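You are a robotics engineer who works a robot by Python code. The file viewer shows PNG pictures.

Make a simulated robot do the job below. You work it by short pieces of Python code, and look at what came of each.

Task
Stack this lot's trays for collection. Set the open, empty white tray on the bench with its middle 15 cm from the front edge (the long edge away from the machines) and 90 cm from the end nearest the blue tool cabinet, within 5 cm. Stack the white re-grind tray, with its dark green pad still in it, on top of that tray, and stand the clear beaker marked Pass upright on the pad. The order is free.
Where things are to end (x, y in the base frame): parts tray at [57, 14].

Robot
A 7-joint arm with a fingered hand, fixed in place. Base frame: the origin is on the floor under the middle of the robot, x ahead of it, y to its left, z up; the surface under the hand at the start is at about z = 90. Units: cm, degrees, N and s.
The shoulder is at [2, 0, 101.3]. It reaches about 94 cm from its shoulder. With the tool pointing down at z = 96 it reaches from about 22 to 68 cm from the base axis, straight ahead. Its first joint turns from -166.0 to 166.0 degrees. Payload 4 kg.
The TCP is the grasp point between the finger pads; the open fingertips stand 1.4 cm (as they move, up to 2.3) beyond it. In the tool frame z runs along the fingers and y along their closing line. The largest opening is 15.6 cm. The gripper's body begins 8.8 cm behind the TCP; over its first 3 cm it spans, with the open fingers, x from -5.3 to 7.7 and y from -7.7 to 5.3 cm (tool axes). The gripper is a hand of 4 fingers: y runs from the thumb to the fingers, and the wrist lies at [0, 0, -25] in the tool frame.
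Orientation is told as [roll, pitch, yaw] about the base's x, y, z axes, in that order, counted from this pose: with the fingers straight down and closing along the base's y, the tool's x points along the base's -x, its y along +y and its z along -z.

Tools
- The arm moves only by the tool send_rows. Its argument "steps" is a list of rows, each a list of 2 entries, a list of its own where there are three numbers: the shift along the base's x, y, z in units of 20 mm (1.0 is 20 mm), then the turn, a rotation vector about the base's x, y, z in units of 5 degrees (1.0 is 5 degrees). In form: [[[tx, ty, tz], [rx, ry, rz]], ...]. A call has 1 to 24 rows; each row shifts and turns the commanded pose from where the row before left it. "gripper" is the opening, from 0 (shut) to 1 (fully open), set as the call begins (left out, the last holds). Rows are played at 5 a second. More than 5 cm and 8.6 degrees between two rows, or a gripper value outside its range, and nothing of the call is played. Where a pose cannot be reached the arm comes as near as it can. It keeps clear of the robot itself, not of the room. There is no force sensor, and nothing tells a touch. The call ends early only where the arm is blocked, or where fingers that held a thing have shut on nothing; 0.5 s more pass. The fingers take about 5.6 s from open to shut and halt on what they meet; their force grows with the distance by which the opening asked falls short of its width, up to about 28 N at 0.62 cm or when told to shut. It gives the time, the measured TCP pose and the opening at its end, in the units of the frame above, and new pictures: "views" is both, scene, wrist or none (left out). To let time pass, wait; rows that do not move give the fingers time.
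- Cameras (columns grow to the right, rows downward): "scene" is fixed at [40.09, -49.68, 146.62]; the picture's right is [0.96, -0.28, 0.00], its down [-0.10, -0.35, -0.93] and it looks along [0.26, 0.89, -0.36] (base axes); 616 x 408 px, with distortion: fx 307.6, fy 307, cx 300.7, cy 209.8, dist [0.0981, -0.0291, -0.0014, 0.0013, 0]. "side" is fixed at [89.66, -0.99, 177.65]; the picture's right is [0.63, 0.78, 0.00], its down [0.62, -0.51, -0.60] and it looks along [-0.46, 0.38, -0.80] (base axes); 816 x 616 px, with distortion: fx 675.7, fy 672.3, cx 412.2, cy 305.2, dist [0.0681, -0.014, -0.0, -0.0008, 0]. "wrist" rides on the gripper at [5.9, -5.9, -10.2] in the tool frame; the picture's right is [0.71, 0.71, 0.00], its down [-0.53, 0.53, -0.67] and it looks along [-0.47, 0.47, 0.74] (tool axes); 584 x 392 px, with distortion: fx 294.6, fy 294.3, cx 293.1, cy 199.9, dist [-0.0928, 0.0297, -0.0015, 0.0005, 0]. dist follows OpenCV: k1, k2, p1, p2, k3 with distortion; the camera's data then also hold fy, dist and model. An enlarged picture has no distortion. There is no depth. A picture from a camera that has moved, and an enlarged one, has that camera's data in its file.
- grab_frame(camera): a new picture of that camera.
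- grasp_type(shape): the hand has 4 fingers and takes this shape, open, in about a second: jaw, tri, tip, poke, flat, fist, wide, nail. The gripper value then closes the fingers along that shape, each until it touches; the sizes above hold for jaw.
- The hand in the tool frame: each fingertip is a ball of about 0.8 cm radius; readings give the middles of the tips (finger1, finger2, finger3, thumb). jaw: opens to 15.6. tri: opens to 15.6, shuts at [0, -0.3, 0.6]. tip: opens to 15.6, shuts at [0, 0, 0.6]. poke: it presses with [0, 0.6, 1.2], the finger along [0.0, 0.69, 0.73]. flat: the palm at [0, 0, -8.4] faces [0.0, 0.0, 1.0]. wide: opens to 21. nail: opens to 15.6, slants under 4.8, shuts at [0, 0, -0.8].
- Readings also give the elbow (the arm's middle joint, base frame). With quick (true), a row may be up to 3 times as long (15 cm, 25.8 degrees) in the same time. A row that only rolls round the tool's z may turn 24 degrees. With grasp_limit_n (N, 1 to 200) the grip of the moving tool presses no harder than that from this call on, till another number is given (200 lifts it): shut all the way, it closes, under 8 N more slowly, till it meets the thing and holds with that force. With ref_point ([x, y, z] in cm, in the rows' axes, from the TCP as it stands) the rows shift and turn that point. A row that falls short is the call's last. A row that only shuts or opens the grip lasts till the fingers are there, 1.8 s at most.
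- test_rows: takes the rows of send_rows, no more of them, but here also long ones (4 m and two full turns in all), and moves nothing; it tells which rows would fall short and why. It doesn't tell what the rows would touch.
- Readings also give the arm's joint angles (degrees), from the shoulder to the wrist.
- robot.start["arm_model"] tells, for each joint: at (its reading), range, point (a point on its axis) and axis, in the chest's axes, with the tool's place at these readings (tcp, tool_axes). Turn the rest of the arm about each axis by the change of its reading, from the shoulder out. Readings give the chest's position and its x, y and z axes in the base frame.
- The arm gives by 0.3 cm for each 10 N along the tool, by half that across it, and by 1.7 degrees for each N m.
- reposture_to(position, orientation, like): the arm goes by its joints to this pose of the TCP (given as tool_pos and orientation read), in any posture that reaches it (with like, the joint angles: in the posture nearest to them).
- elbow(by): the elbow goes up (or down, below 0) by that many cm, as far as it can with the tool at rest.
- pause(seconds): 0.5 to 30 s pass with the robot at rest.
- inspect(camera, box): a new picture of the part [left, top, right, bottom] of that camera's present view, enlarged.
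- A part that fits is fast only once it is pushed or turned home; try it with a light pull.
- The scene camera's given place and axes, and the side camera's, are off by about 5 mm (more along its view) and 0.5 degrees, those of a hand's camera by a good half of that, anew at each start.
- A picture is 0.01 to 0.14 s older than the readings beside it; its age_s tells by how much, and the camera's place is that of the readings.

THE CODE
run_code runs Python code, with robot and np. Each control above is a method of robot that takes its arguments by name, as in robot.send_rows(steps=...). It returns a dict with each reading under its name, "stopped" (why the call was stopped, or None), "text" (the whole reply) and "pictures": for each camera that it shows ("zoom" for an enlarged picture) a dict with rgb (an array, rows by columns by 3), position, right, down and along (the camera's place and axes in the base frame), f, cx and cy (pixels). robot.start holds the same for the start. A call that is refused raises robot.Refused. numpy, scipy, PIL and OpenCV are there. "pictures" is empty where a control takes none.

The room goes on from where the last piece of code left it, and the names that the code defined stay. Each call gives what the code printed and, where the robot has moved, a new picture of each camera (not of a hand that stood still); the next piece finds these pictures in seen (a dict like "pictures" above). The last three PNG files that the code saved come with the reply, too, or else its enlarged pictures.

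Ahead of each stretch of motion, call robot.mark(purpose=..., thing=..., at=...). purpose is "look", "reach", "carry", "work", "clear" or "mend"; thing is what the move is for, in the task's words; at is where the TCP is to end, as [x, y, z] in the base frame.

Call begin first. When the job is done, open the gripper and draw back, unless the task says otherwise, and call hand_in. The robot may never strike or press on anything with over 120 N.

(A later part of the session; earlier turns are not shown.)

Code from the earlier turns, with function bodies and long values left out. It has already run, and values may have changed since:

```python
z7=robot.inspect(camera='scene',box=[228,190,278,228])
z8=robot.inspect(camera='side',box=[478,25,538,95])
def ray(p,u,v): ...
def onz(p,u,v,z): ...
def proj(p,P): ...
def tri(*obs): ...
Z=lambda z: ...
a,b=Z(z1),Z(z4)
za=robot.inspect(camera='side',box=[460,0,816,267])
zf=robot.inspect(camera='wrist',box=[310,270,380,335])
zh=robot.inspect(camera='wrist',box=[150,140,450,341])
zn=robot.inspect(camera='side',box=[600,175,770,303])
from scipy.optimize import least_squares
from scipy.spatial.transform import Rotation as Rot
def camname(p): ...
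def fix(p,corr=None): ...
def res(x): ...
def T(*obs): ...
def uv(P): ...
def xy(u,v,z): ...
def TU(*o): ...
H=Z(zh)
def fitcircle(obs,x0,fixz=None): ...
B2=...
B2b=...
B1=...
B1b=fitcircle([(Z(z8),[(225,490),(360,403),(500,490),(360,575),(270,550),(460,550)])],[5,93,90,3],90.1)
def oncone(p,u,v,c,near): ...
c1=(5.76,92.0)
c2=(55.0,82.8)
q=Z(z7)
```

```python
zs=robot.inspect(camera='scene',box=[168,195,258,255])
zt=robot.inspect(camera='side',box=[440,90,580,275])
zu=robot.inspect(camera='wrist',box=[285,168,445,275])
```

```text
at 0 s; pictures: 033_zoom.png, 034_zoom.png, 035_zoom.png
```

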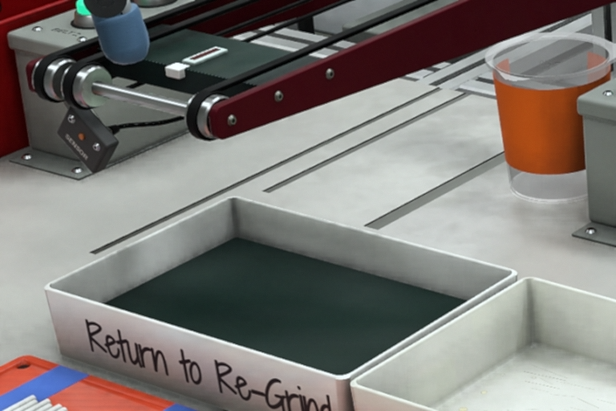

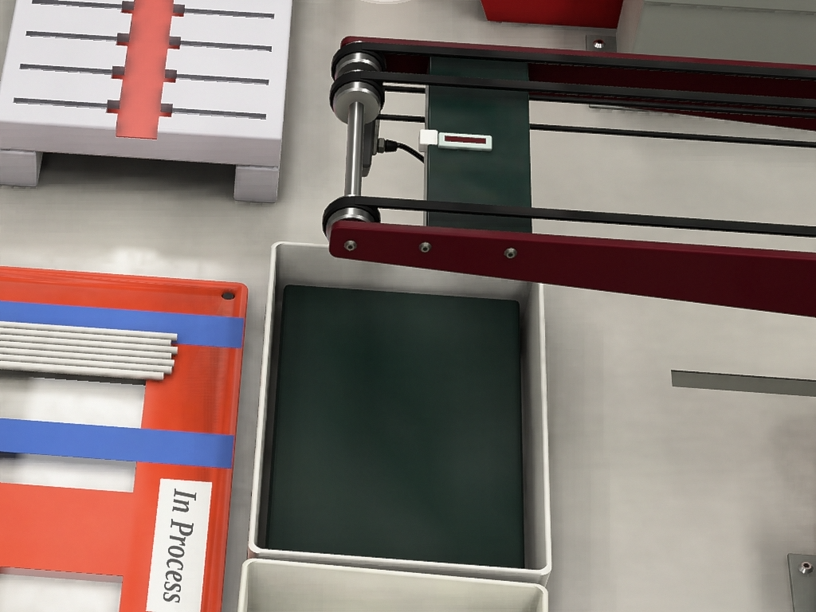

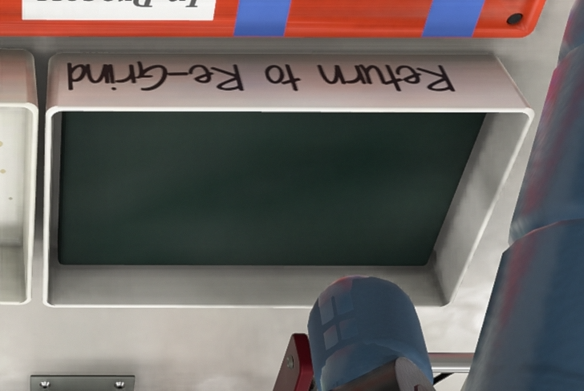

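```python
S,Tt,U_=Z(zs),Z(zt),Z(zu)
print('pad corner',TU((S,237,237),(Tt,519,301),(U_,427,262)))
print('rim far-left',TU((S,232,196),(U_,447,306)))
print('rim near-left',TU((S,45,286),(Tt,273,242),(U_,534,109)))
print('rim near-right',TU((S,347,379),(Tt,249,553),(U_,46,108)))
print('rim far-right',TU((S,518,271),(Tt,551,575),(U_,44,307)))
print('screws',TU((S,232,120),(Tt,350,245),(U_,289,362)),TU((S,279,96),(Tt,425,247)),TU((S,330,73),(Tt,511,253)),sep='\n')
print('far pulley',TU((S,88,86),(Tt,356,101)))
print('sensor nut',TU((S,112,128),(Tt,385,146)))
def onu(p,u_,v_,uu):
    o,d=ray(fix(p),u_,v_);o=uv(o);d=uv(d);return o+d*(uu-o[0])/d[0]
def onv(p,u_,v_,vv):
    o,d=ray(fix(p),u_,v_);o=uv(o);d=uv(d);return o+d*(vv-o[1])/d[1]
print('sensor',[onv(S,*q,66) for q in [(57,133),(93,171),(105,145),(72,108)]])
print('rail low',[onu(S,*q,-17) for q in [(209,120),(220,139),(330,102),(480,50),(600,12)]])
print('rail top',[onu(S,*q,-17) for q in [(218,103),(330,60),(480,2)]])
print('rail low side',[onu(Z(za),*q,-17) for q in [(72,382),(300,410),(500,436),(800,472)]])
AM=robot.start['arm_model']
def FK(q):
    R=np.eye(3);t=np.zeros(3);pts=[]
    for i in range(7):
        p=np.array(AM['point'][i]);ax=np.array(AM['axis'][i]);ax=ax/np.linalg.norm(ax)
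        pts.append(R@p+t+[0,0,101.31])
        Ri=Rot.from_rotvec(ax*np.radians(q[i]-AM['at'][i])).as_matrix()
        t=t+R@(p-Ri@p);R=R@Ri
    return R@np.array(AM['tcp'])+t+[0,0,101.31],R@np.array(AM['tool_axes']).T,np.array(pts)
print(FK(robot.start['joint angles']))
for q4 in (2,6,10,12,14,20,30):
    q=list(AM['at']);q[3]=q4;print(q4,np.linalg.norm(FK(q)[2][5]-[2,0,101.31]))
```

```text
pad corner (array([-28.98,  77.17,  92.3 ]), array([34.08, 75.06, 92.3 ]), [0.11, 0.02, 0.1])
rim far-left (array([-29.56,  77.8 ,  94.79]), array([34.11, 75.92, 94.79]), [0.01, 0.01])
rim near-left (array([-29.61,  63.53,  94.72]), array([23.99, 65.86, 94.72]), [0.08, 0.03, 0.07])
rim near-right (array([-7.4 , 63.57, 94.61]), array([39.72, 50.18, 94.61]), [0.07, 0.05, 0.06])
rim far-right (array([-7.57, 78.06, 94.61]), array([49.85, 60.55, 94.61]), [0.09, 0.09, 0.04])
screws
(array([-17.02,  67.01, 105.94]), array([ 35.35,  59.42, 105.94]), [0.02, 0.04, 0.04])
(array([-17.08,  70.53, 106.11]), array([ 37.79,  61.95, 106.11]), [0.01, 0.01])
(array([-17.1 ,  74.51, 106.12]), array([ 40.6 ,  64.78, 106.12]), [0.01, 0.01])
far pulley (array([-27.76,  66.99, 105.9 ]), array([ 27.74,  67.  , 105.9 ]), [0.03, 0.03])
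sensor nut (array([-28.47,  68.76, 102.66]), array([ 28.49,  68.75, 102.66]), [0.02, 0.02])
sensor [array([-29.66,  66.  , 103.11]), array([-27.17,  66.  , 101.32]), array([-25.9 ,  66.  , 103.13]), array([-28.12,  66.  , 104.89])]
rail low [array([-17.  ,  65.44, 106.48]), array([-17.  ,  66.01, 105.2 ]), array([-17.  ,  74.18, 104.53]), array([-17.  ,  87.13, 103.57]), array([-17.  ,  99.35, 102.41])]
rail top [array([-17.  ,  66.17, 107.18]), array([-17.  ,  74.51, 106.92]), array([-17.  ,  87.46, 106.56])]
rail low side [array([-17.  ,  66.49, 105.21]), array([-17.  ,  82.02, 104.12]), array([-17.  ,  95.66, 103.03]), array([-17.  , 116.02, 101.67])]
(array([ 24.08,  33.07, 120.12]), array([[-1., -0., -0.],
       [-0.,  1., -0.],
       [ 0., -0., -1.]]), array([[  2.  ,   0.  ,  84.84],
       [  2.  ,   0.  , 101.31],
       [  4.56,  -0.77, 110.71],
       [ 11.54,   1.03, 132.65],
       [ 16.03,  10.47, 139.01],
       [ 24.1 ,  33.08, 145.15],
       [ 24.09,  33.08, 138.15]]))
2 69.11474284079496
6 69.29097834997899
10 69.38305449960569
12 69.39749338643101
14 69.39085807041727
20 69.24455969142073
30 68.58070844820497
at 0 s; pictures: none, as the robot has not moved
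```

```python
UH=np.array([1,-1,0])/2**.5;VH=np.array([1,1,0])/2**.5;ZH=np.array([0,0,1.])
def rv(ax,deg): return Rot.from_rotvec(np.array(ax,float)/np.linalg.norm(ax)*np.radians(deg))
def ori(tilt=0,yaw=0,roll=0): return rv(ZH,yaw)*rv(VH,roll)*rv(UH,tilt)
CMD={'p':np.array(robot.start['tool_pos'],float),'R':Rot.identity()}
LAST=robot.start
def meas(r): return np.array(r['tool_pos'],float),Rot.from_euler('xyz',r['orientation'],degrees=True)
def plan(wps,speed=3.0,rot=6.0,n=None,smooth=0.12,start=None):
    s=start or CMD
    ps=[s['p']]+[np.array(w[0],float) for w in wps];Rs=[s['R']]+[w[1] for w in wps]
    seg=[max(np.linalg.norm(ps[i+1]-ps[i])/(wps[i][2] if len(wps[i])>2 else speed),np.degrees((Rs[i+1]*Rs[i].inv()).magnitude())/rot,1e-3) for i in range(len(wps))]
    cum=np.r_[0,np.cumsum(seg)];tot=cum[-1]
    if n is None: n=max(2,int(np.ceil(tot))+2)
    w=np.ones(n)
    if n>=5: w[0]=w[-1]=0.33;w[1]=w[-2]=0.7
    ts=np.r_[0,np.cumsum(w)]/w.sum()*tot
    def at(t):
        i=min(np.searchsorted(cum,t,side='right')-1,len(seg)-1);i=max(i,0);f=(t-cum[i])/seg[i]
        return ps[i]+f*(ps[i+1]-ps[i]),Rot.from_rotvec((Rs[i+1]*Rs[i].inv()).as_rotvec()*f)*Rs[i]
    out=[]
    for t in ts:
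        h=min(smooth*10,t,tot-t)
        sm=[at(t+d) for d in np.linspace(-h,h,7)]
        out.append((np.mean([m[0] for m in sm],0),Rot.concatenate([m[1] for m in sm]).mean()))
    rows=[[list(map(float,(out[i+1][0]-out[i][0])/2)),list(map(float,np.degrees((out[i+1][1]*out[i][1].inv()).as_rotvec())/5))] for i in range(n)]
    return rows,out
def show(r):
    p,R=meas(r)
    print('t',r['t'],'pos',p,'uv',uv(p),'ori',r['orientation'],'w',r['gripper_width'],'stopped',r['stopped'])
    print('  err',p-CMD['p'],np.degrees((R*CMD['R'].inv()).as_rotvec()),'q',r['joint angles'],'elbow',r['elbow']);print('  tips',r['fingertips'])
def go(wps,speed=3.0,rot=6.0,n=None,smooth=0.12,**kw):
    global LAST
    rows,out=plan(wps,speed,rot,n,smooth)
    k=0
    while k<len(rows):
        r=robot.send_rows(steps=rows[k:k+24],**kw);k+=24;LAST=r
        if r['stopped']: break
    if r['stopped']:
        print(r['text']);CMD['p'],CMD['R']=meas(r)
    else: CMD['p'],CMD['R']=out[-1]
    show(r);return r
def test(wps,**kw):
    rows,out=plan(wps,**kw);print(len(rows),robot.test_rows(steps=rows[:24])['text'])
Rg1=ori(8,-1.2)
g1=xy(4.1,63.25,93.6)
pre1=g1-Rg1.apply([0,0,-1])*5
test([(pre1,Rg1),(g1,Rg1)],speed=2)
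robot.mark(purpose='reach',thing='open, empty white tray',at=list(map(float,g1)))
r=go([(xy(3.5,60.5,105),Rg1),(pre1,Rg1,1.5)],speed=2,gripper=0.25)
```

```text
21 every row is in reach
fingertips at the last pose, as now bent (base frame): [[39.1, 42.0, 92.3], [47.8, 50.4, 94.0], [56.2, 41.6, 94.0], [47.5, 33.3, 92.3]]
t 4.5 pos [47.19 41.43 98.66] uv [ 4.07 62.66 98.66] ori [5.6, -5.5, -1.5] w 3.92 stopped None
  err [0.07 0.09 0.11] [-0.07  0.15 -0.03] q [-9.0, 47.9, 63.5, 66.3, 135.6, -80.6, 155.6] elbow [26.59, 7.29, 121.7]
  tips [[2.71, 0.02, 0.64], [0.02, 2.73, 0.63], [-2.71, 0.04, 0.57], [-0.02, -2.74, 0.6]]
at 5 s; pictures: scene, wrist, side
```

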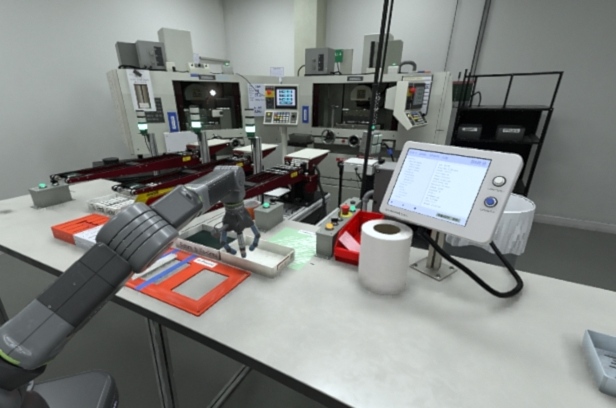

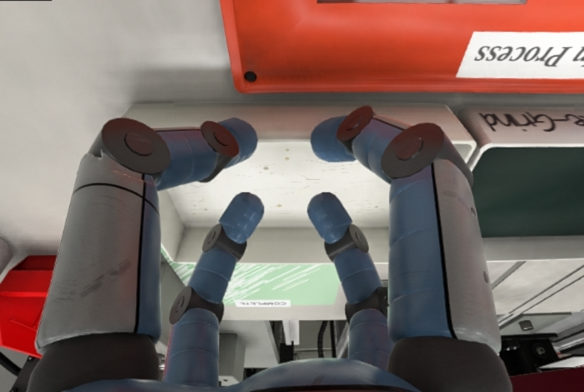

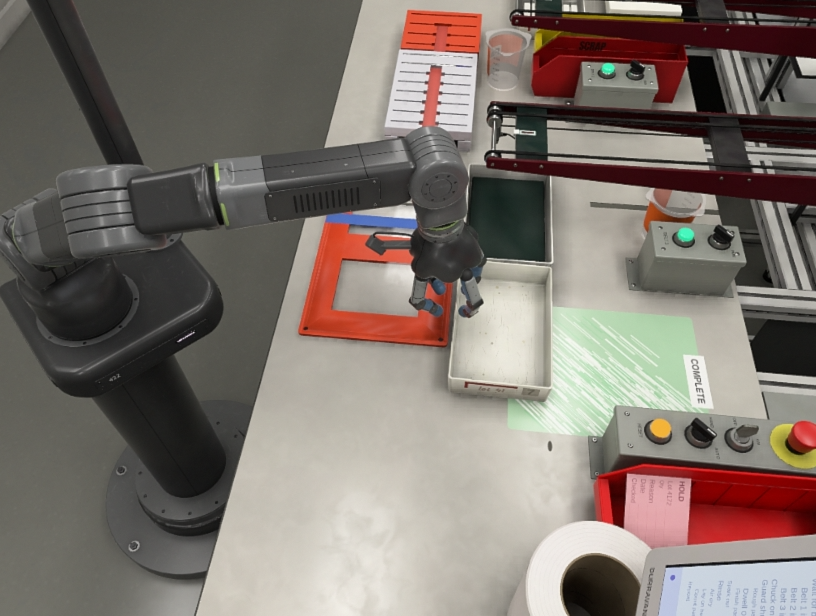

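```python
y1=robot.inspect(camera='scene',box=[195,195,295,275])
y2=robot.inspect(camera='side',box=[360,210,520,340])
y3=robot.inspect(camera='scene',box=[0,150,150,260])
```

```text
at 5 s; pictures: 039_zoom.png, 040_zoom.png, 041_zoom.png
```

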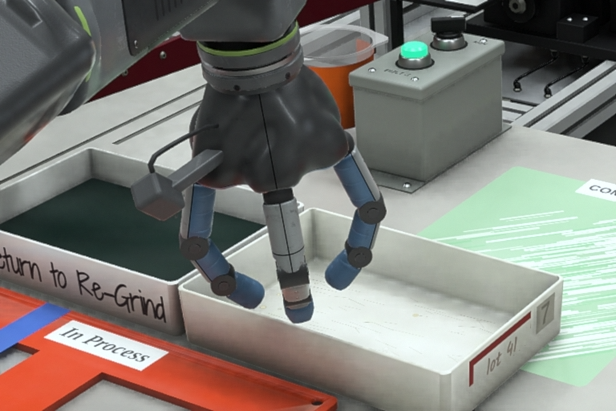

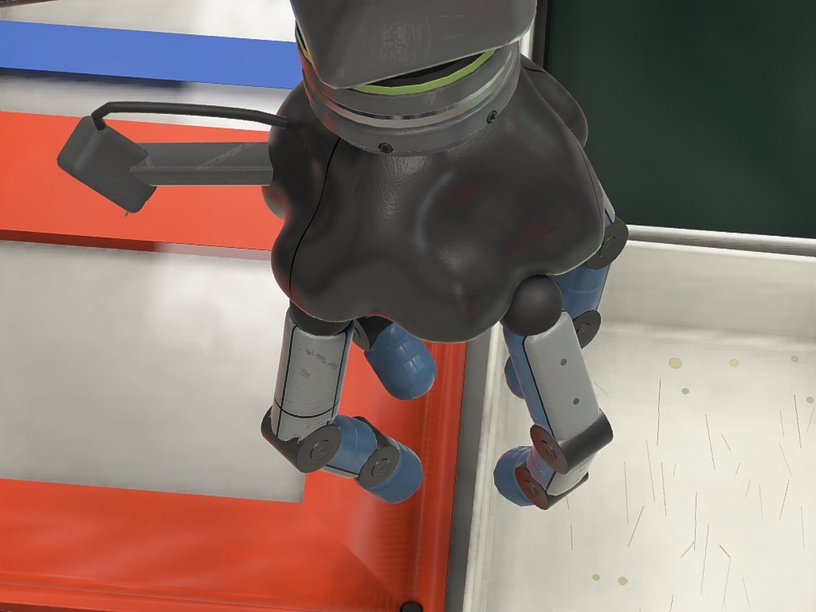

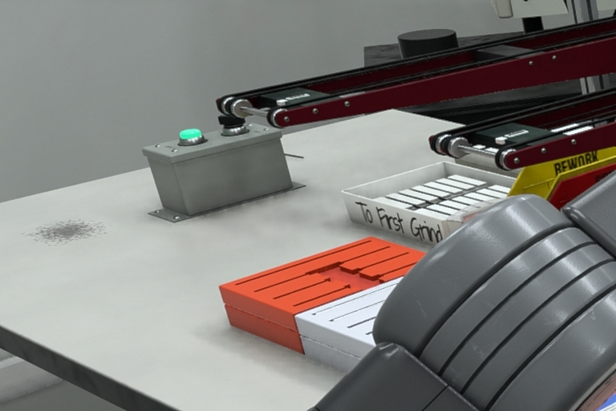

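```python
g1=xy(4.1,63.3,93.1)
r=go([(g1,Rg1)],speed=1.5)
r=robot.send_rows(steps=[[[0,0,0],[0,0,0]]],gripper=0,views='both');show(r)
y1=robot.inspect(camera='scene',box=[200,210,300,285])
```

```text
t 6.1 pos [47.68 41.73 93.25] uv [ 4.21 63.22 93.25] ori [5.7, -5.6, -1.5] w 3.92 stopped None
  err [ 0.02 -0.13  0.15] [ 0.03  0.05 -0.02] q [-9.1, 51.0, 61.1, 70.0, 133.6, -74.7, 157.1] elbow [27.74, 7.41, 120.62]
  tips [[2.71, 0.02, 0.64], [0.02, 2.73, 0.63], [-2.71, 0.04, 0.57], [-0.02, -2.74, 0.6]]
t 8.1 pos [47.65 41.85 93.22] uv [ 4.1  63.29 93.22] ori [5.7, -5.5, -1.5] w 0.6 stopped None
  err [-0.01 -0.01  0.12] [ 0.03  0.15 -0.02] q [-9.1, 51.1, 61.1, 70.0, 133.7, -74.7, 157.1] elbow [27.74, 7.41, 120.62]
  tips [[0.73, -0.13, 0.51], [-0.15, 0.83, 0.57], [-0.83, 0.13, 0.47], [0.01, -0.92, 0.44]]
at 8 s; pictures: scene, wrist, side, 044_zoom.png
```

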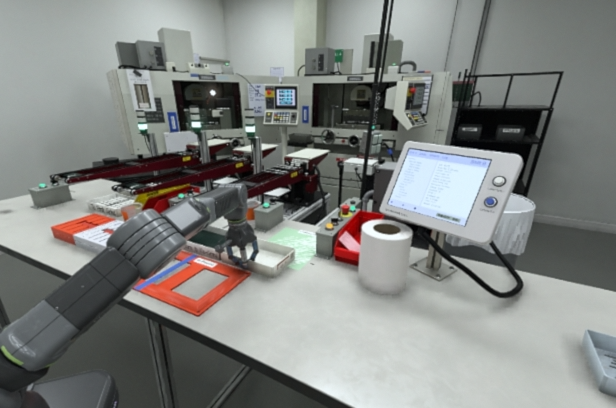

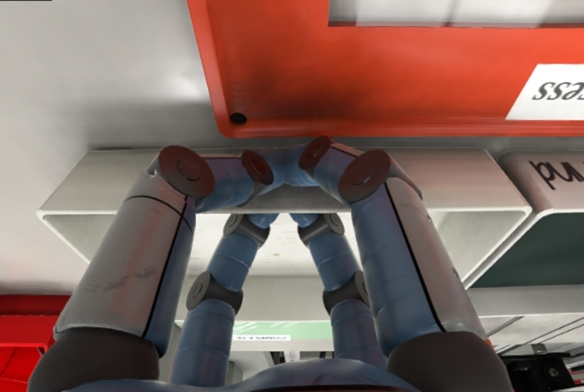

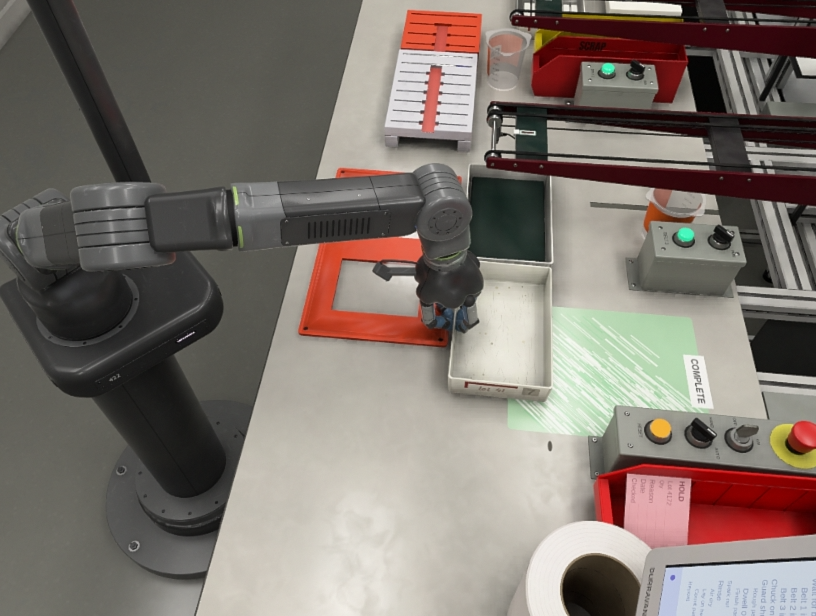

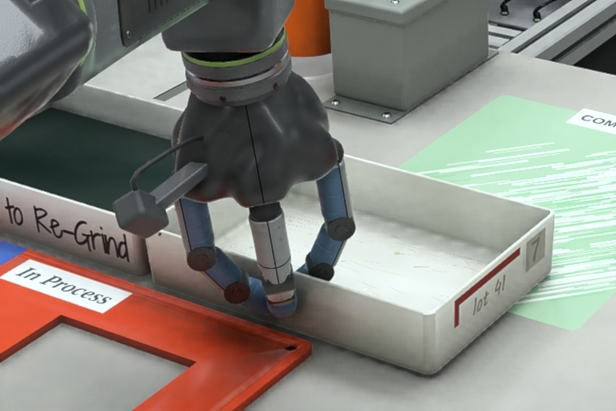

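```python
tgt=uv([57,14,90]);print(tgt)
robot.mark(purpose='carry',thing='open, empty white tray',at=list(map(float,xy(tgt[0],tgt[1]-7.1,93.1))))
r=go([(xy(5.0,63.1,97.6),Rg1)],speed=1.2,views='both')
y1=robot.inspect(camera='scene',box=[205,210,305,285])
y2=robot.inspect(camera='side',box=[420,240,580,410])
y3=robot.inspect(camera='wrist',box=[0,0,584,392])
```

```text
[30.41 50.2  90.  ]
t 9.9 pos [48.1  41.07 97.74] uv [ 4.97 63.05 97.74] ori [5.7, -5.4, -1.5] w 0.59 stopped None
  err [-0.05 -0.01  0.14] [ 0.03  0.25 -0.02] q [-9.2, 48.9, 62.3, 65.4, 135.6, -80.1, 154.4] elbow [26.7, 7.37, 121.35]
  tips [[0.73, -0.13, 0.51], [-0.15, 0.83, 0.57], [-0.83, 0.13, 0.47], [-0.06, -0.79, 0.48]]
at 10 s; pictures: scene, wrist, side, 047_zoom.png, 048_zoom.png, 049_zoom.png
```

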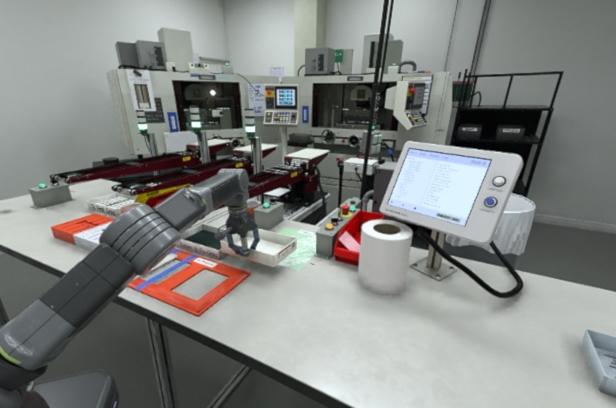

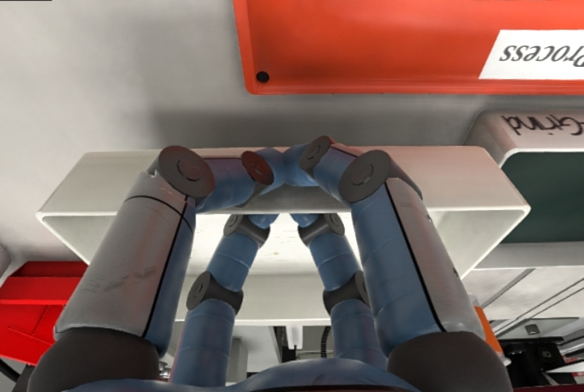

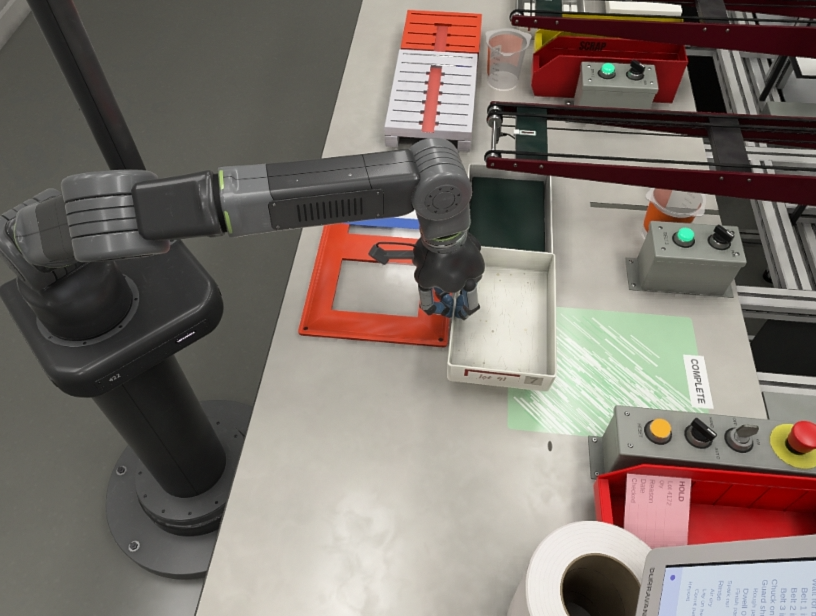

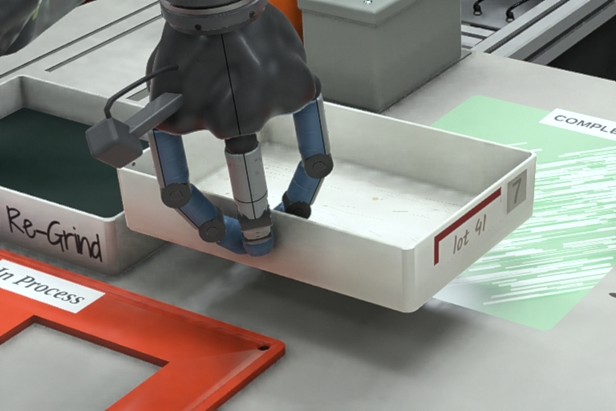

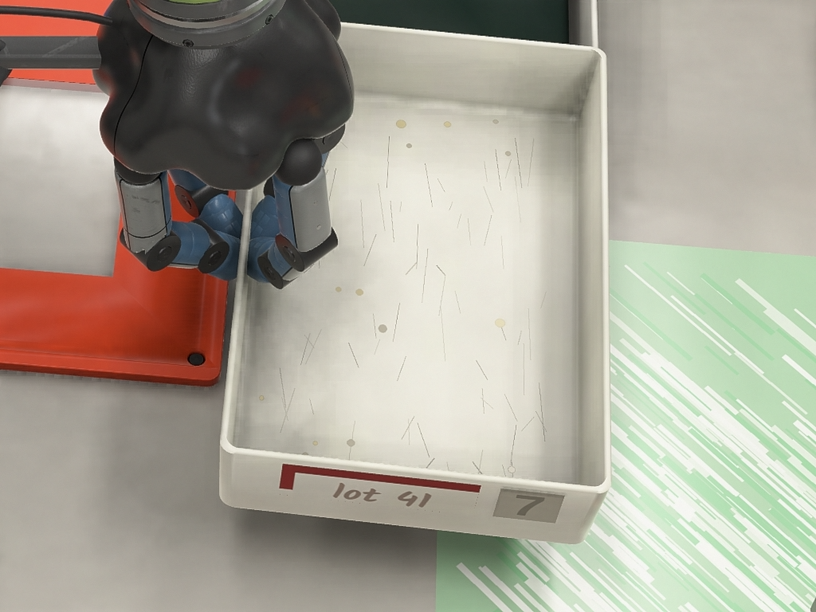

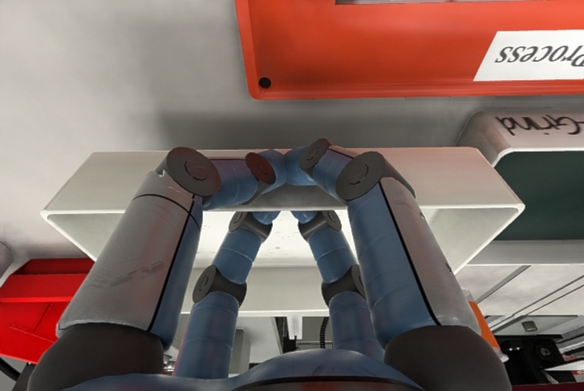

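```python
A,B,W=Z(y1),Z(y2),Z(y3)
print(TU((A,409,250),(B,222,450),(W,42,212)))
print(TU((A,535,152),(B,608,490)))
print(TU((B,604,48),(A,330,104)))
print(TU((A,118,169),(W,524,206)))
print('bottom',TU((A,409,312),(B,223,503),(W,90,153)),TU((A,529,222),(B,583,542)))
print(TU((A,128,230),(W,477,147)))
```

```text
(array([15.97, 62.77, 99.24]), array([55.68, 33.09, 99.24]), [0.03, 0.02, 0.02])
(array([16.16, 77.17, 99.21]), array([66.  , 43.14, 99.21]), [0.06, 0.06])
(array([-2.09, 77.57, 99.99]), array([53.37, 56.33, 99.99]), [2.19, 2.19])
(array([-6.68, 64.01, 98.31]), array([40.54, 49.99, 98.31]), [0.1, 0.1])
bottom (array([15.83, 62.89, 95.11]), array([55.66, 33.28, 95.11]), [0.05, 0.06, 0.04]) (array([15.66, 77.07, 94.17]), array([65.57, 43.43, 94.17]), [0.04, 0.04])
(array([-5.52, 63.17, 94.71]), array([40.76, 48.57, 94.71]), [0.09, 0.09])
at 10 s; pictures: none, as the robot has not moved
```

```python
Rp1=ori(8,-0.3)
pl1=xy(30.4,43.15,93.05)
r=go([(xy(12,57.5,99),Rg1),(xy(30.4,43.15,98),Rp1),(xy(30.4,43.15,94.5),Rp1,1.3),(pl1,Rp1,0.6)],speed=2.6,views='both')
y1=robot.inspect(camera='scene',box=[215,255,345,350])
y2=robot.inspect(camera='side',box=[240,380,480,600])
```

```text
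t 14.4 pos [51.93  9.12 93.14] uv [30.27 43.17 93.14] ori [5.6, -5.8, -0.6] w 0.6 stopped None
  err [-0.08  0.1   0.09] [-0.08 -0.15 -0.03] q [46.6, 40.3, 75.0, 98.9, 140.3, -65.5, 127.6] elbow [19.64, -13.33, 125.65]
  tips [[0.73, -0.13, 0.51], [-0.15, 0.83, 0.57], [-0.99, 0.01, 0.59], [-0.06, -0.79, 0.48]]
at 14 s; pictures: scene, wrist, side, 052_zoom.png, 053_zoom.png
```

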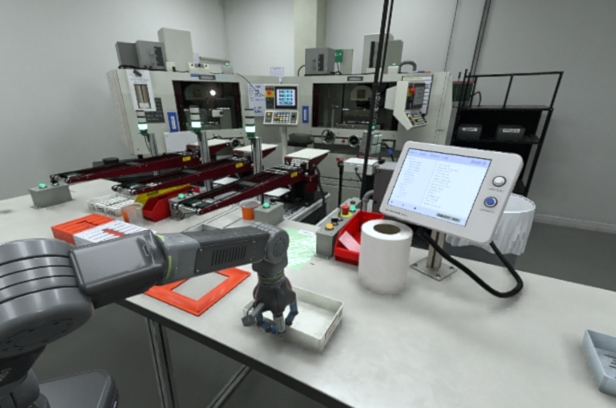

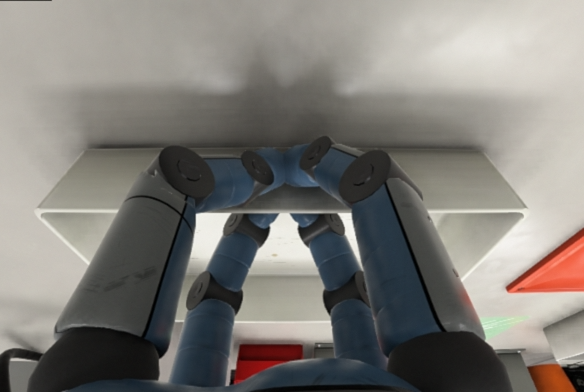

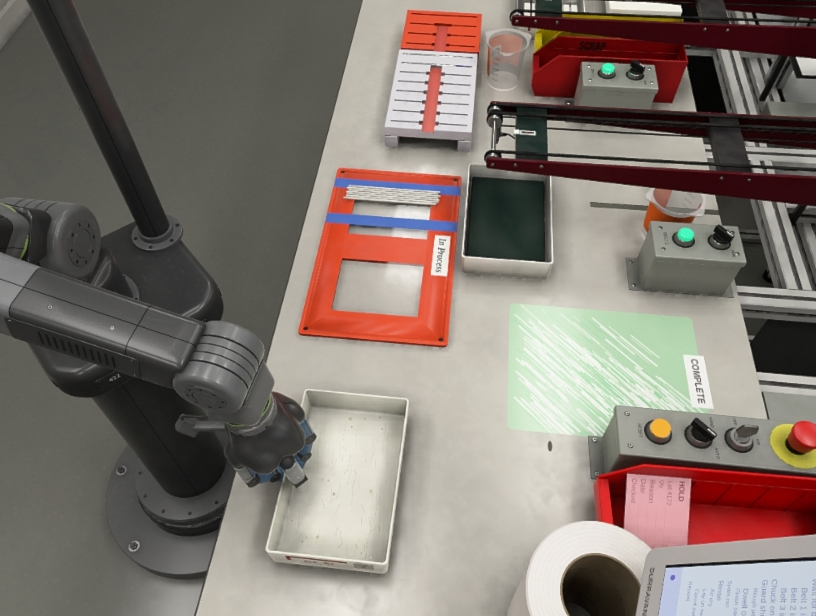

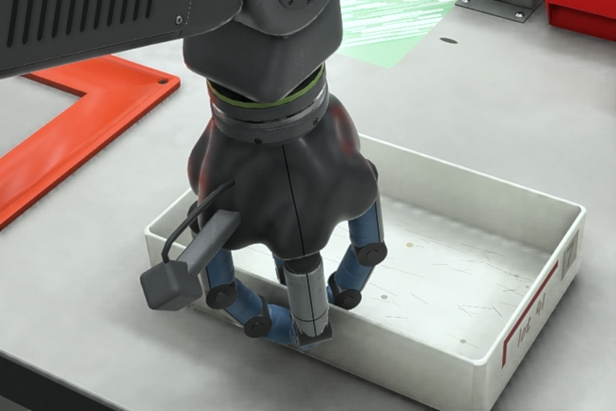

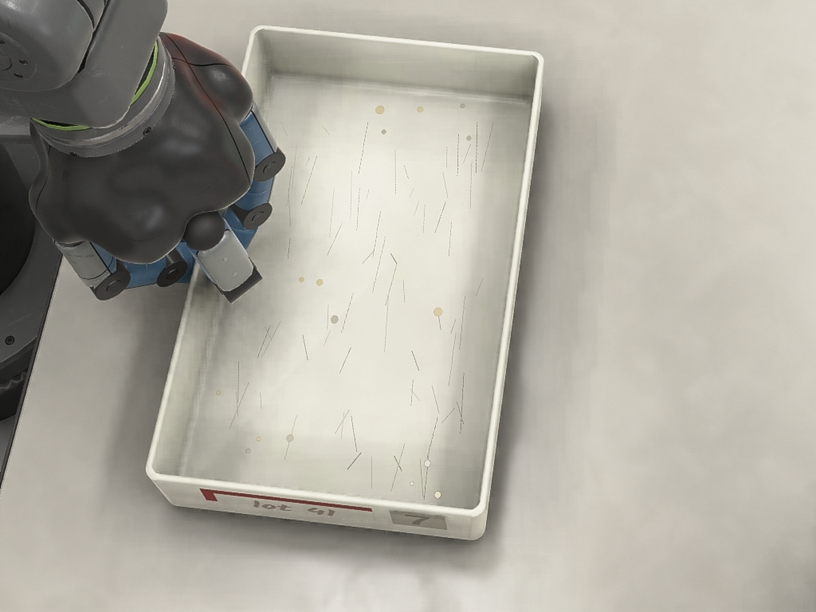

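```python
ZR=[[[0,0,0],[0,0,0]]]
robot.mark(purpose='clear',thing='open, empty white tray',at=list(map(float,pl1)))
r=robot.send_rows(steps=ZR,gripper=0.28);show(r)
Rg2=ori(25,0)
g2=xy(-18.5,63.5,93.6)
pre2=g2-Rg2.apply([0,0,-1])*4.5-VH*0.3
robot.mark(purpose='reach',thing='white re-grind tray',at=list(map(float,g2)))
w=[(xy(30.4,42.6,99.5),Rp1,1.8),(xy(-16,56.5,101.5),Rg2,3.6),(xy(-18.5,59.5,100),Rg2,2),(pre2,Rg2,1.5)]
test(w)
r=go(w,views='both')
y1=robot.inspect(camera='scene',box=[140,175,260,265])
y2=robot.inspect(camera='side',box=[380,90,580,280])
y3=robot.inspect(camera='wrist',box=[0,0,584,392])
```

```text
t 15.7 pos [51.93  9.11 93.14] uv [30.28 43.16 93.14] ori [5.6, -5.8, -0.6] w 4.3 stopped None
  err [-0.08  0.09  0.09] [-0.08 -0.15 -0.03] q [46.6, 40.2, 75.0, 98.9, 140.3, -65.5, 127.6] elbow [19.64, -13.33, 125.65]
  tips [[2.77, -0.06, 0.57], [0.04, 2.98, 0.58], [-2.92, -0.01, 0.58], [0.02, -2.86, 0.63]]
24 every row is in reach
fingertips at the last pose, as now bent (base frame): [[27.7, 56.8, 96.4], [30.3, 59.5, 98.1], [33.3, 56.5, 98.1], [30.6, 53.9, 96.4]]
t 20.9 pos [30.27 56.41 97.85] uv [-18.48  61.29  97.85] ori [18.2, -17.6, -2.4] w 4.35 stopped None
  err [ 0.01 -0.02  0.17] [-0.06 -0.21  0.4 ] q [-49.1, 27.8, 24.8, 83.1, 152.2, -51.0, 172.6] elbow [12.78, 14.66, 128.63]
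  tips [[2.77, -0.06, 0.57], [0.04, 2.98, 0.58], [-2.92, -0.01, 0.58], [0.02, -2.86, 0.63]]
at 21 s; pictures: scene, wrist, side, 058_zoom.png, 059_zoom.png, 060_zoom.png
```

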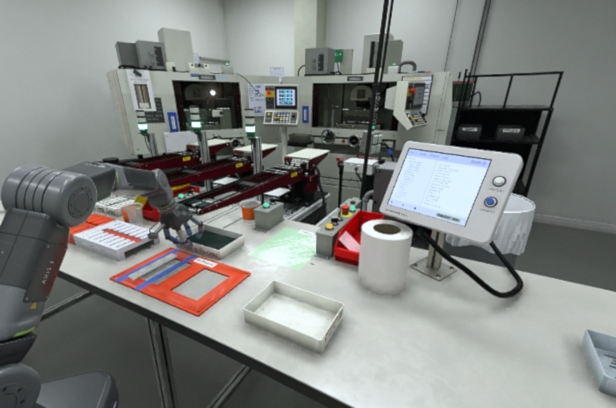

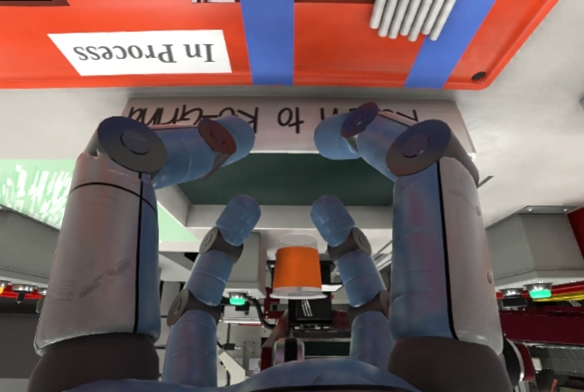

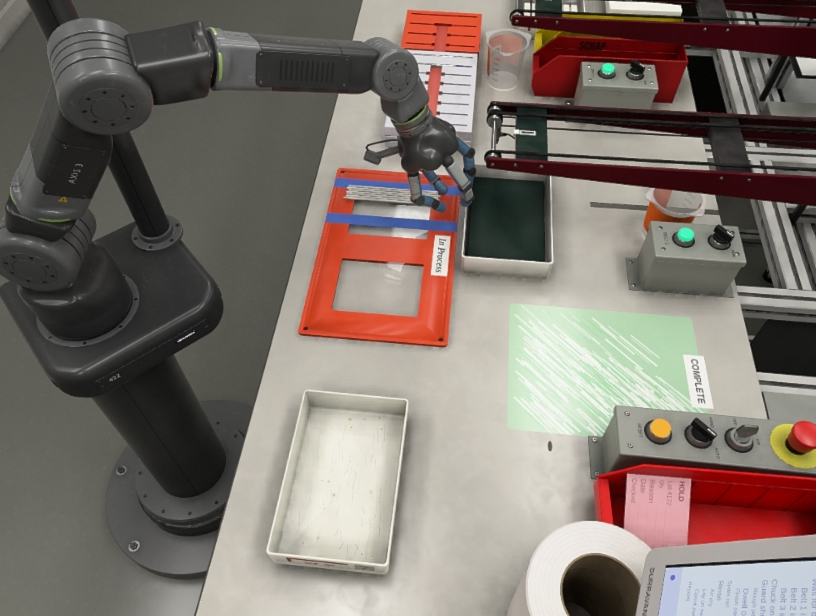

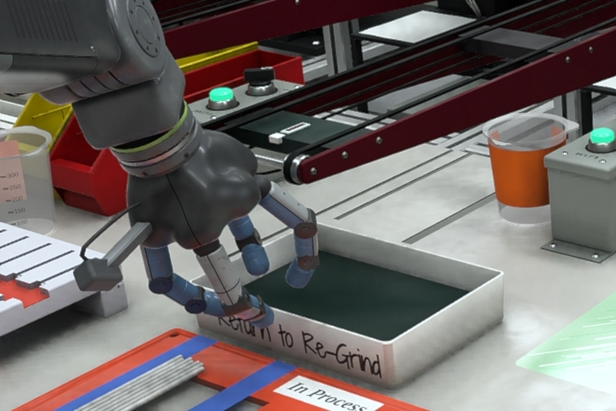

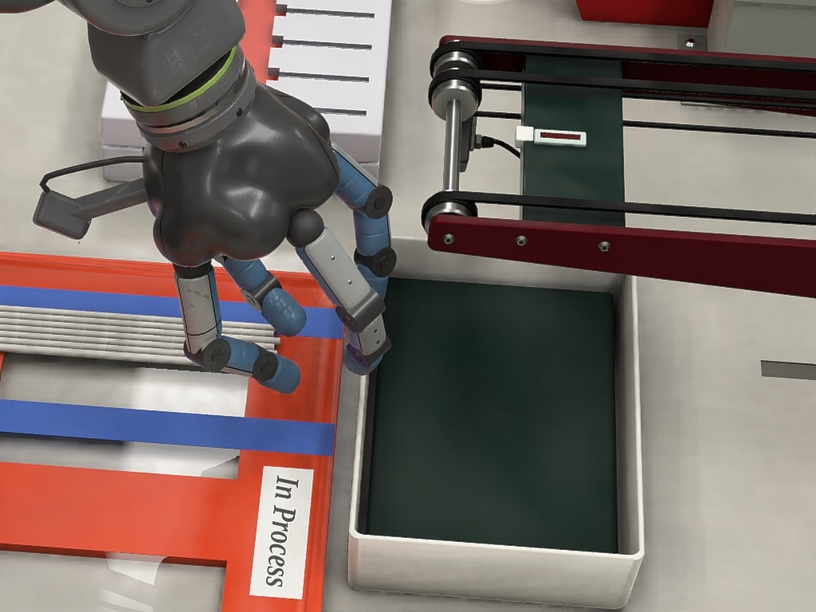

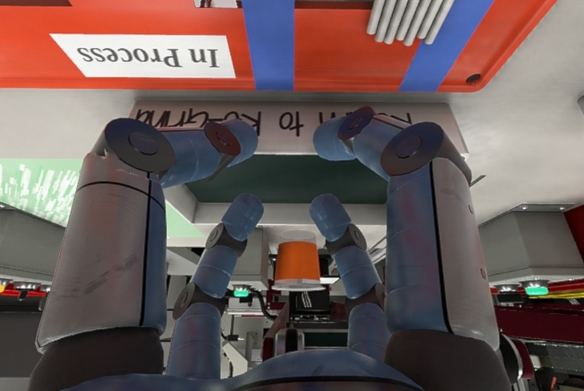

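```python
w1=robot.inspect(camera='wrist',box=[245,228,350,308])
e1=robot.inspect(camera='scene',box=[232,272,356,356])
e2=robot.inspect(camera='side',box=[250,380,430,585])
```

```text
at 21 s; pictures: 062_zoom.png, 063_zoom.png, 064_zoom.png
```

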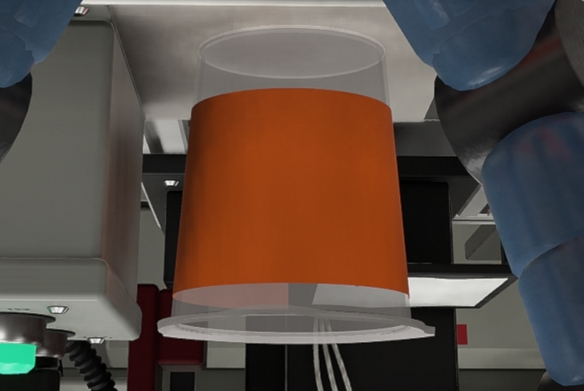

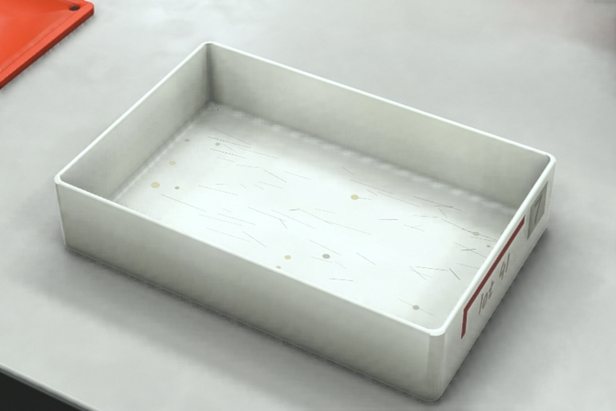

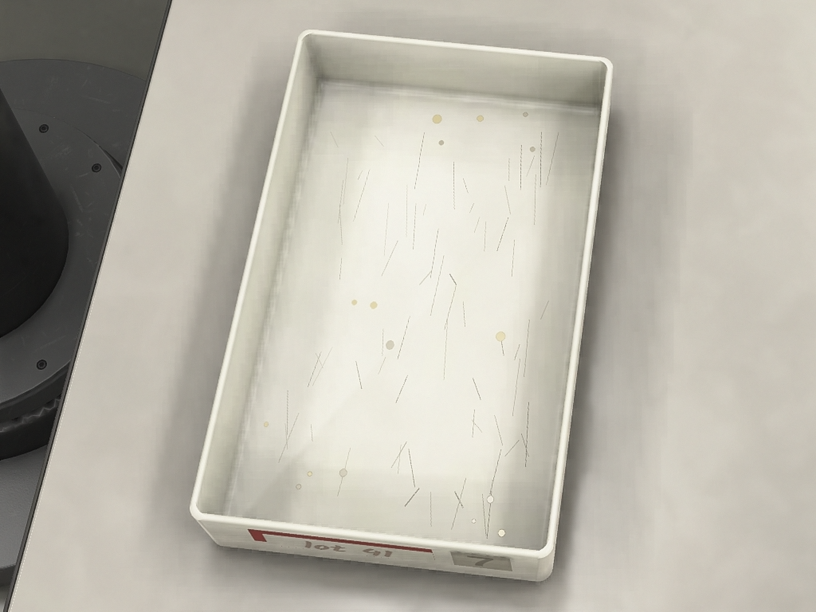

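```python
A,B=Z(e1),Z(e2)
low=[TU((A,55,179),(B,301,32))[0],TU((A,440,335),(B,192,514))[0],TU((A,555,157),(B,551,556))[0],TU((A,207,41),(B,611,59))[0]]
print(np.array(low),np.mean(low,0),xy(*np.mean(low,0)))
for nm,pts in dict(near=[(296,50),(245,273),(192,498)],far=[(612,75),(585,300),(555,540)],left=[(320,30),(450,42),(595,56)],right=[(210,520),(370,538),(535,556)]).items():
    print(nm,[uv(onz(fix(B),*q,94.6))[:2] for q in pts])
print('edge',uv(onz(fix(B),168,0,90)),uv(onz(fix(B),0,598,90)))
f1=robot.inspect(camera='scene',box=[195,228,255,268])
f2=robot.inspect(camera='scene',box=[295,320,355,360])
f3=robot.inspect(camera='side',box=[450,230,570,300])
```

```text
[[19.3  43.19 94.63]
 [41.29 43.11 94.46]
 [41.32 57.59 94.33]
 [19.2  57.62 94.49]] [30.28 50.38 94.48] [57.03 14.21 94.48]
near [array([20.24, 43.14]), array([31.12, 43.1 ]), array([40.69, 43.  ])]
far [array([20.04, 57.76]), array([30.84, 57.75]), array([40.84, 57.7 ])]
left [array([19.09, 44.04]), array([19.1 , 50.13]), array([19.15, 56.88])]
right [array([41.47, 43.91]), array([41.51, 50.38]), array([41.53, 56.99])]
edge [15.69 35.19 90.  ] [44.19 34.95 90.  ]
at 21 s; pictures: 065_zoom.png, 066_zoom.png, 067_zoom.png
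```

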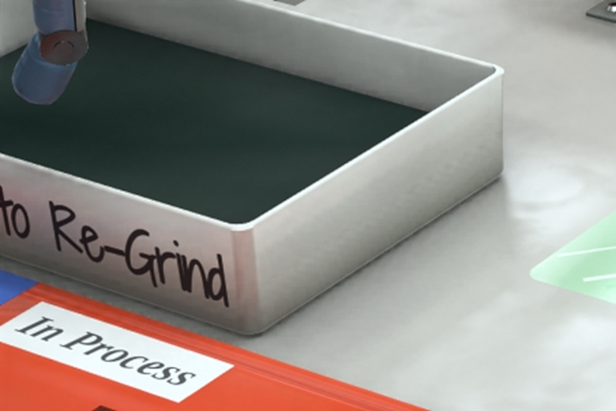

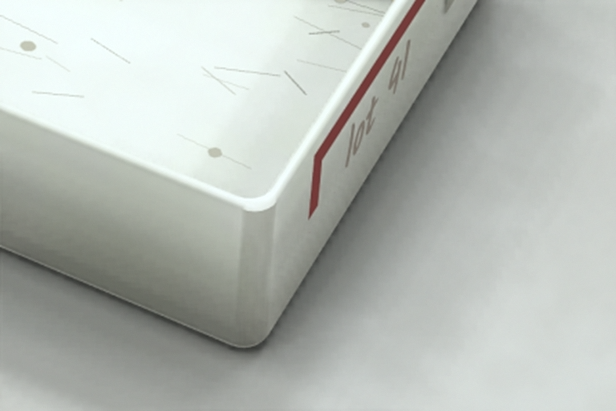

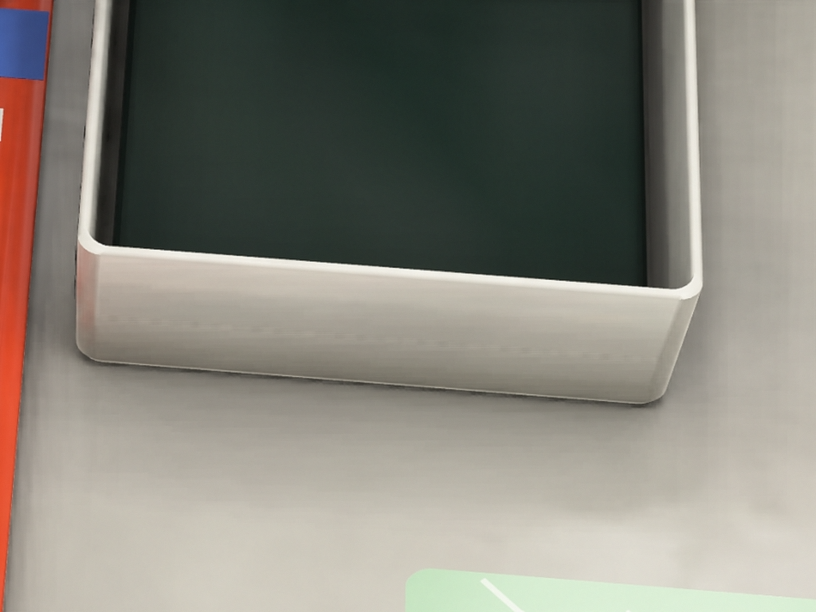

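```python
C=Z(f3);D=Z(f1)
top=uv(onz(fix(C),400,273,94.55));print(top,onu(C,400,385,top[0]))
top=uv(onz(fix(D),380,148,94.55));print(top,onu(D,385,256,top[0]))
D=Z(f2)
top=uv(onz(fix(D),120,161,94.45));print(top,onv(D,120,301,top[1]))
test([(g2,Rg2)],speed=1.2)
r=go([(g2,Rg2)],speed=1.2)
r=robot.send_rows(steps=ZR,gripper=0,views='both');show(r)
y1=robot.inspect(camera='scene',box=[140,185,260,270])
```

```text
[-7.59 71.05 94.55] [-7.59 71.51 90.42]
[-7.56 70.71 94.55] [-7.56 70.48 90.25]
[37.85 42.91 94.45] [37.88 42.91 90.44]
6 every row is in reach
fingertips at the last pose, as now bent (base frame): [[29.2, 58.4, 92.3], [31.8, 61.1, 94.1], [34.8, 58.1, 94.1], [32.1, 55.5, 92.3]]
t 22.6 pos [31.75 58.05 93.8 ] uv [-18.6  63.5  93.8] ori [18.1, -17.6, -2.7] w 4.35 stopped None
  err [-0.07  0.07  0.2 ] [-0.15 -0.21  0.07] q [-51.8, 33.2, 20.7, 81.0, 151.6, -47.2, 172.6] elbow [13.81, 17.03, 126.45]
  tips [[2.77, -0.06, 0.57], [0.04, 2.98, 0.58], [-2.92, -0.01, 0.58], [0.02, -2.86, 0.63]]
t 24.9 pos [31.74 58.01 93.61] uv [-18.58  63.46  93.61] ori [17.8, -17.4, -2.5] w 0.63 stopped None
  err [-0.08  0.03  0.01] [-0.43  0.01  0.18] q [-51.8, 33.3, 20.7, 80.8, 151.7, -47.4, 172.5] elbow [13.69, 17.21, 126.44]
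  tips [[0.75, 0.02, 0.47], [-0.23, 0.94, 0.42], [-0.84, 0.15, 0.45], [0.05, -0.7, 0.53]]
at 25 s; pictures: scene, wrist, side, 071_zoom.png
```

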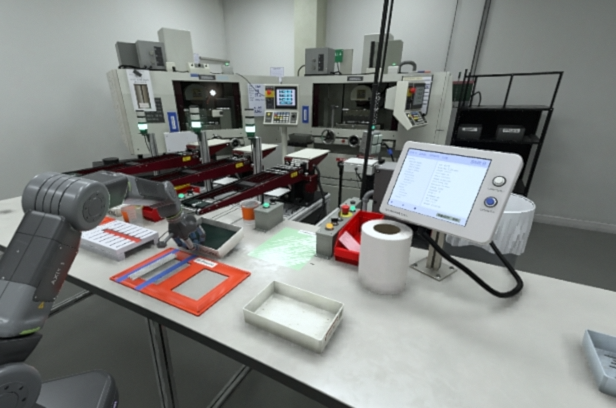

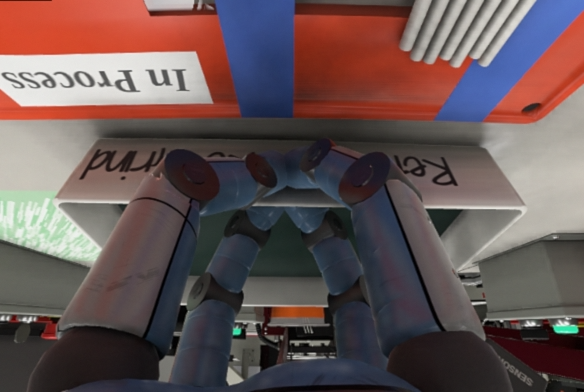

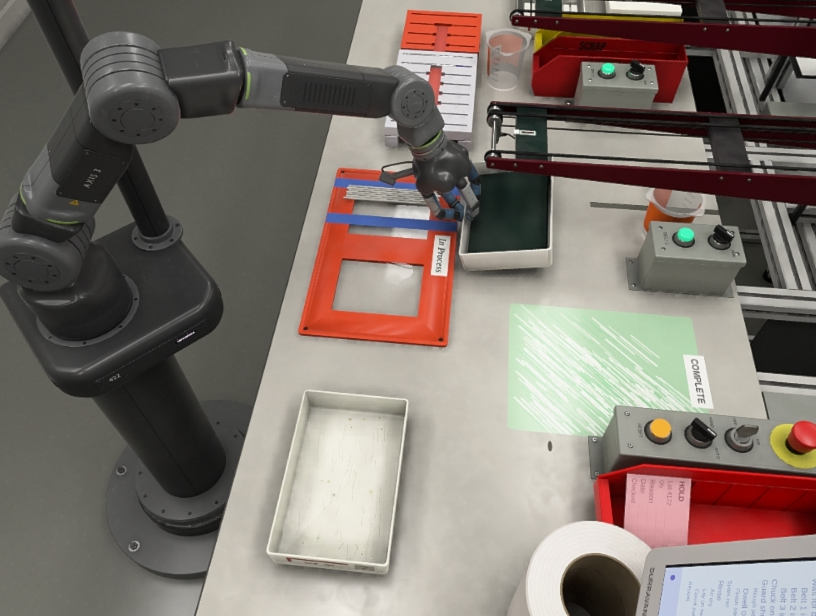

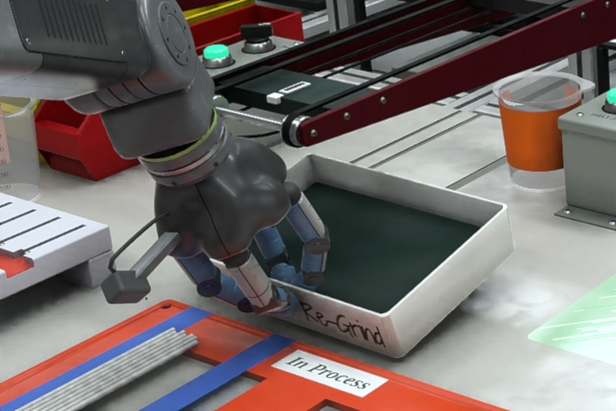

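```python
A=Z(y1);Sd=r['pictures'].get('side') or seen['side']
n_=TU((A,389,318),(Sd,460,252))[0];f_=TU((A,508,206),(Sd,551,247))[0]
tl=np.degrees(np.arctan2(f_[2]-n_[2],f_[1]-n_[1]));print(n_,f_,tl)
tl2=25-tl+1.5
Rp2=ori(tl2,0)
robot.mark(purpose='carry',thing='white re-grind tray',at=list(map(float,xy(30.3,43.2,97.7))))
w=[(xy(-18.3,62.0,96.7),Rg2,1.1),(xy(0,56,100),Rp2,2.4),(xy(22,46.5,101),Rp2,2.6),(xy(30.3,43.2,100),Rp2,1.6)]
test(w)
r=go(w,views='both')
y1=robot.inspect(camera='scene',box=[222,245,356,356])
y2=robot.inspect(camera='side',box=[240,370,430,595])
y3=robot.inspect(camera='wrist',box=[0,0,584,392])
```

```text
[-7.95 63.26 94.74] [-7.69 77.21 98.07] 13.42580924971468
29 every row is in reach
fingertips at the last pose, as now bent (base frame): [[48.8, 14.9, 100.2], [49.7, 15.9, 100.6], [50.4, 15.1, 100.5], [49.6, 14.2, 100.2]]
t 32.0 pos [ 52.09   9.1  100.01] uv [ 30.4   43.27 100.01] ori [9.1, -9.0, -0.6] w 0.69 stopped None
  err [ 0.12 -0.02  0.01] [-0.22  0.21  0.12] q [53.9, 38.8, 85.2, 96.1, 143.0, -69.6, 125.5] elbow [17.2, -14.24, 126.59]
  tips [[0.75, 0.02, 0.47], [-0.08, 0.96, 0.38], [-0.88, 0.08, 0.53], [0.05, -0.59, 0.41]]
at 32 s; pictures: scene, wrist, side, 076_zoom.png, 077_zoom.png, 078_zoom.png
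```

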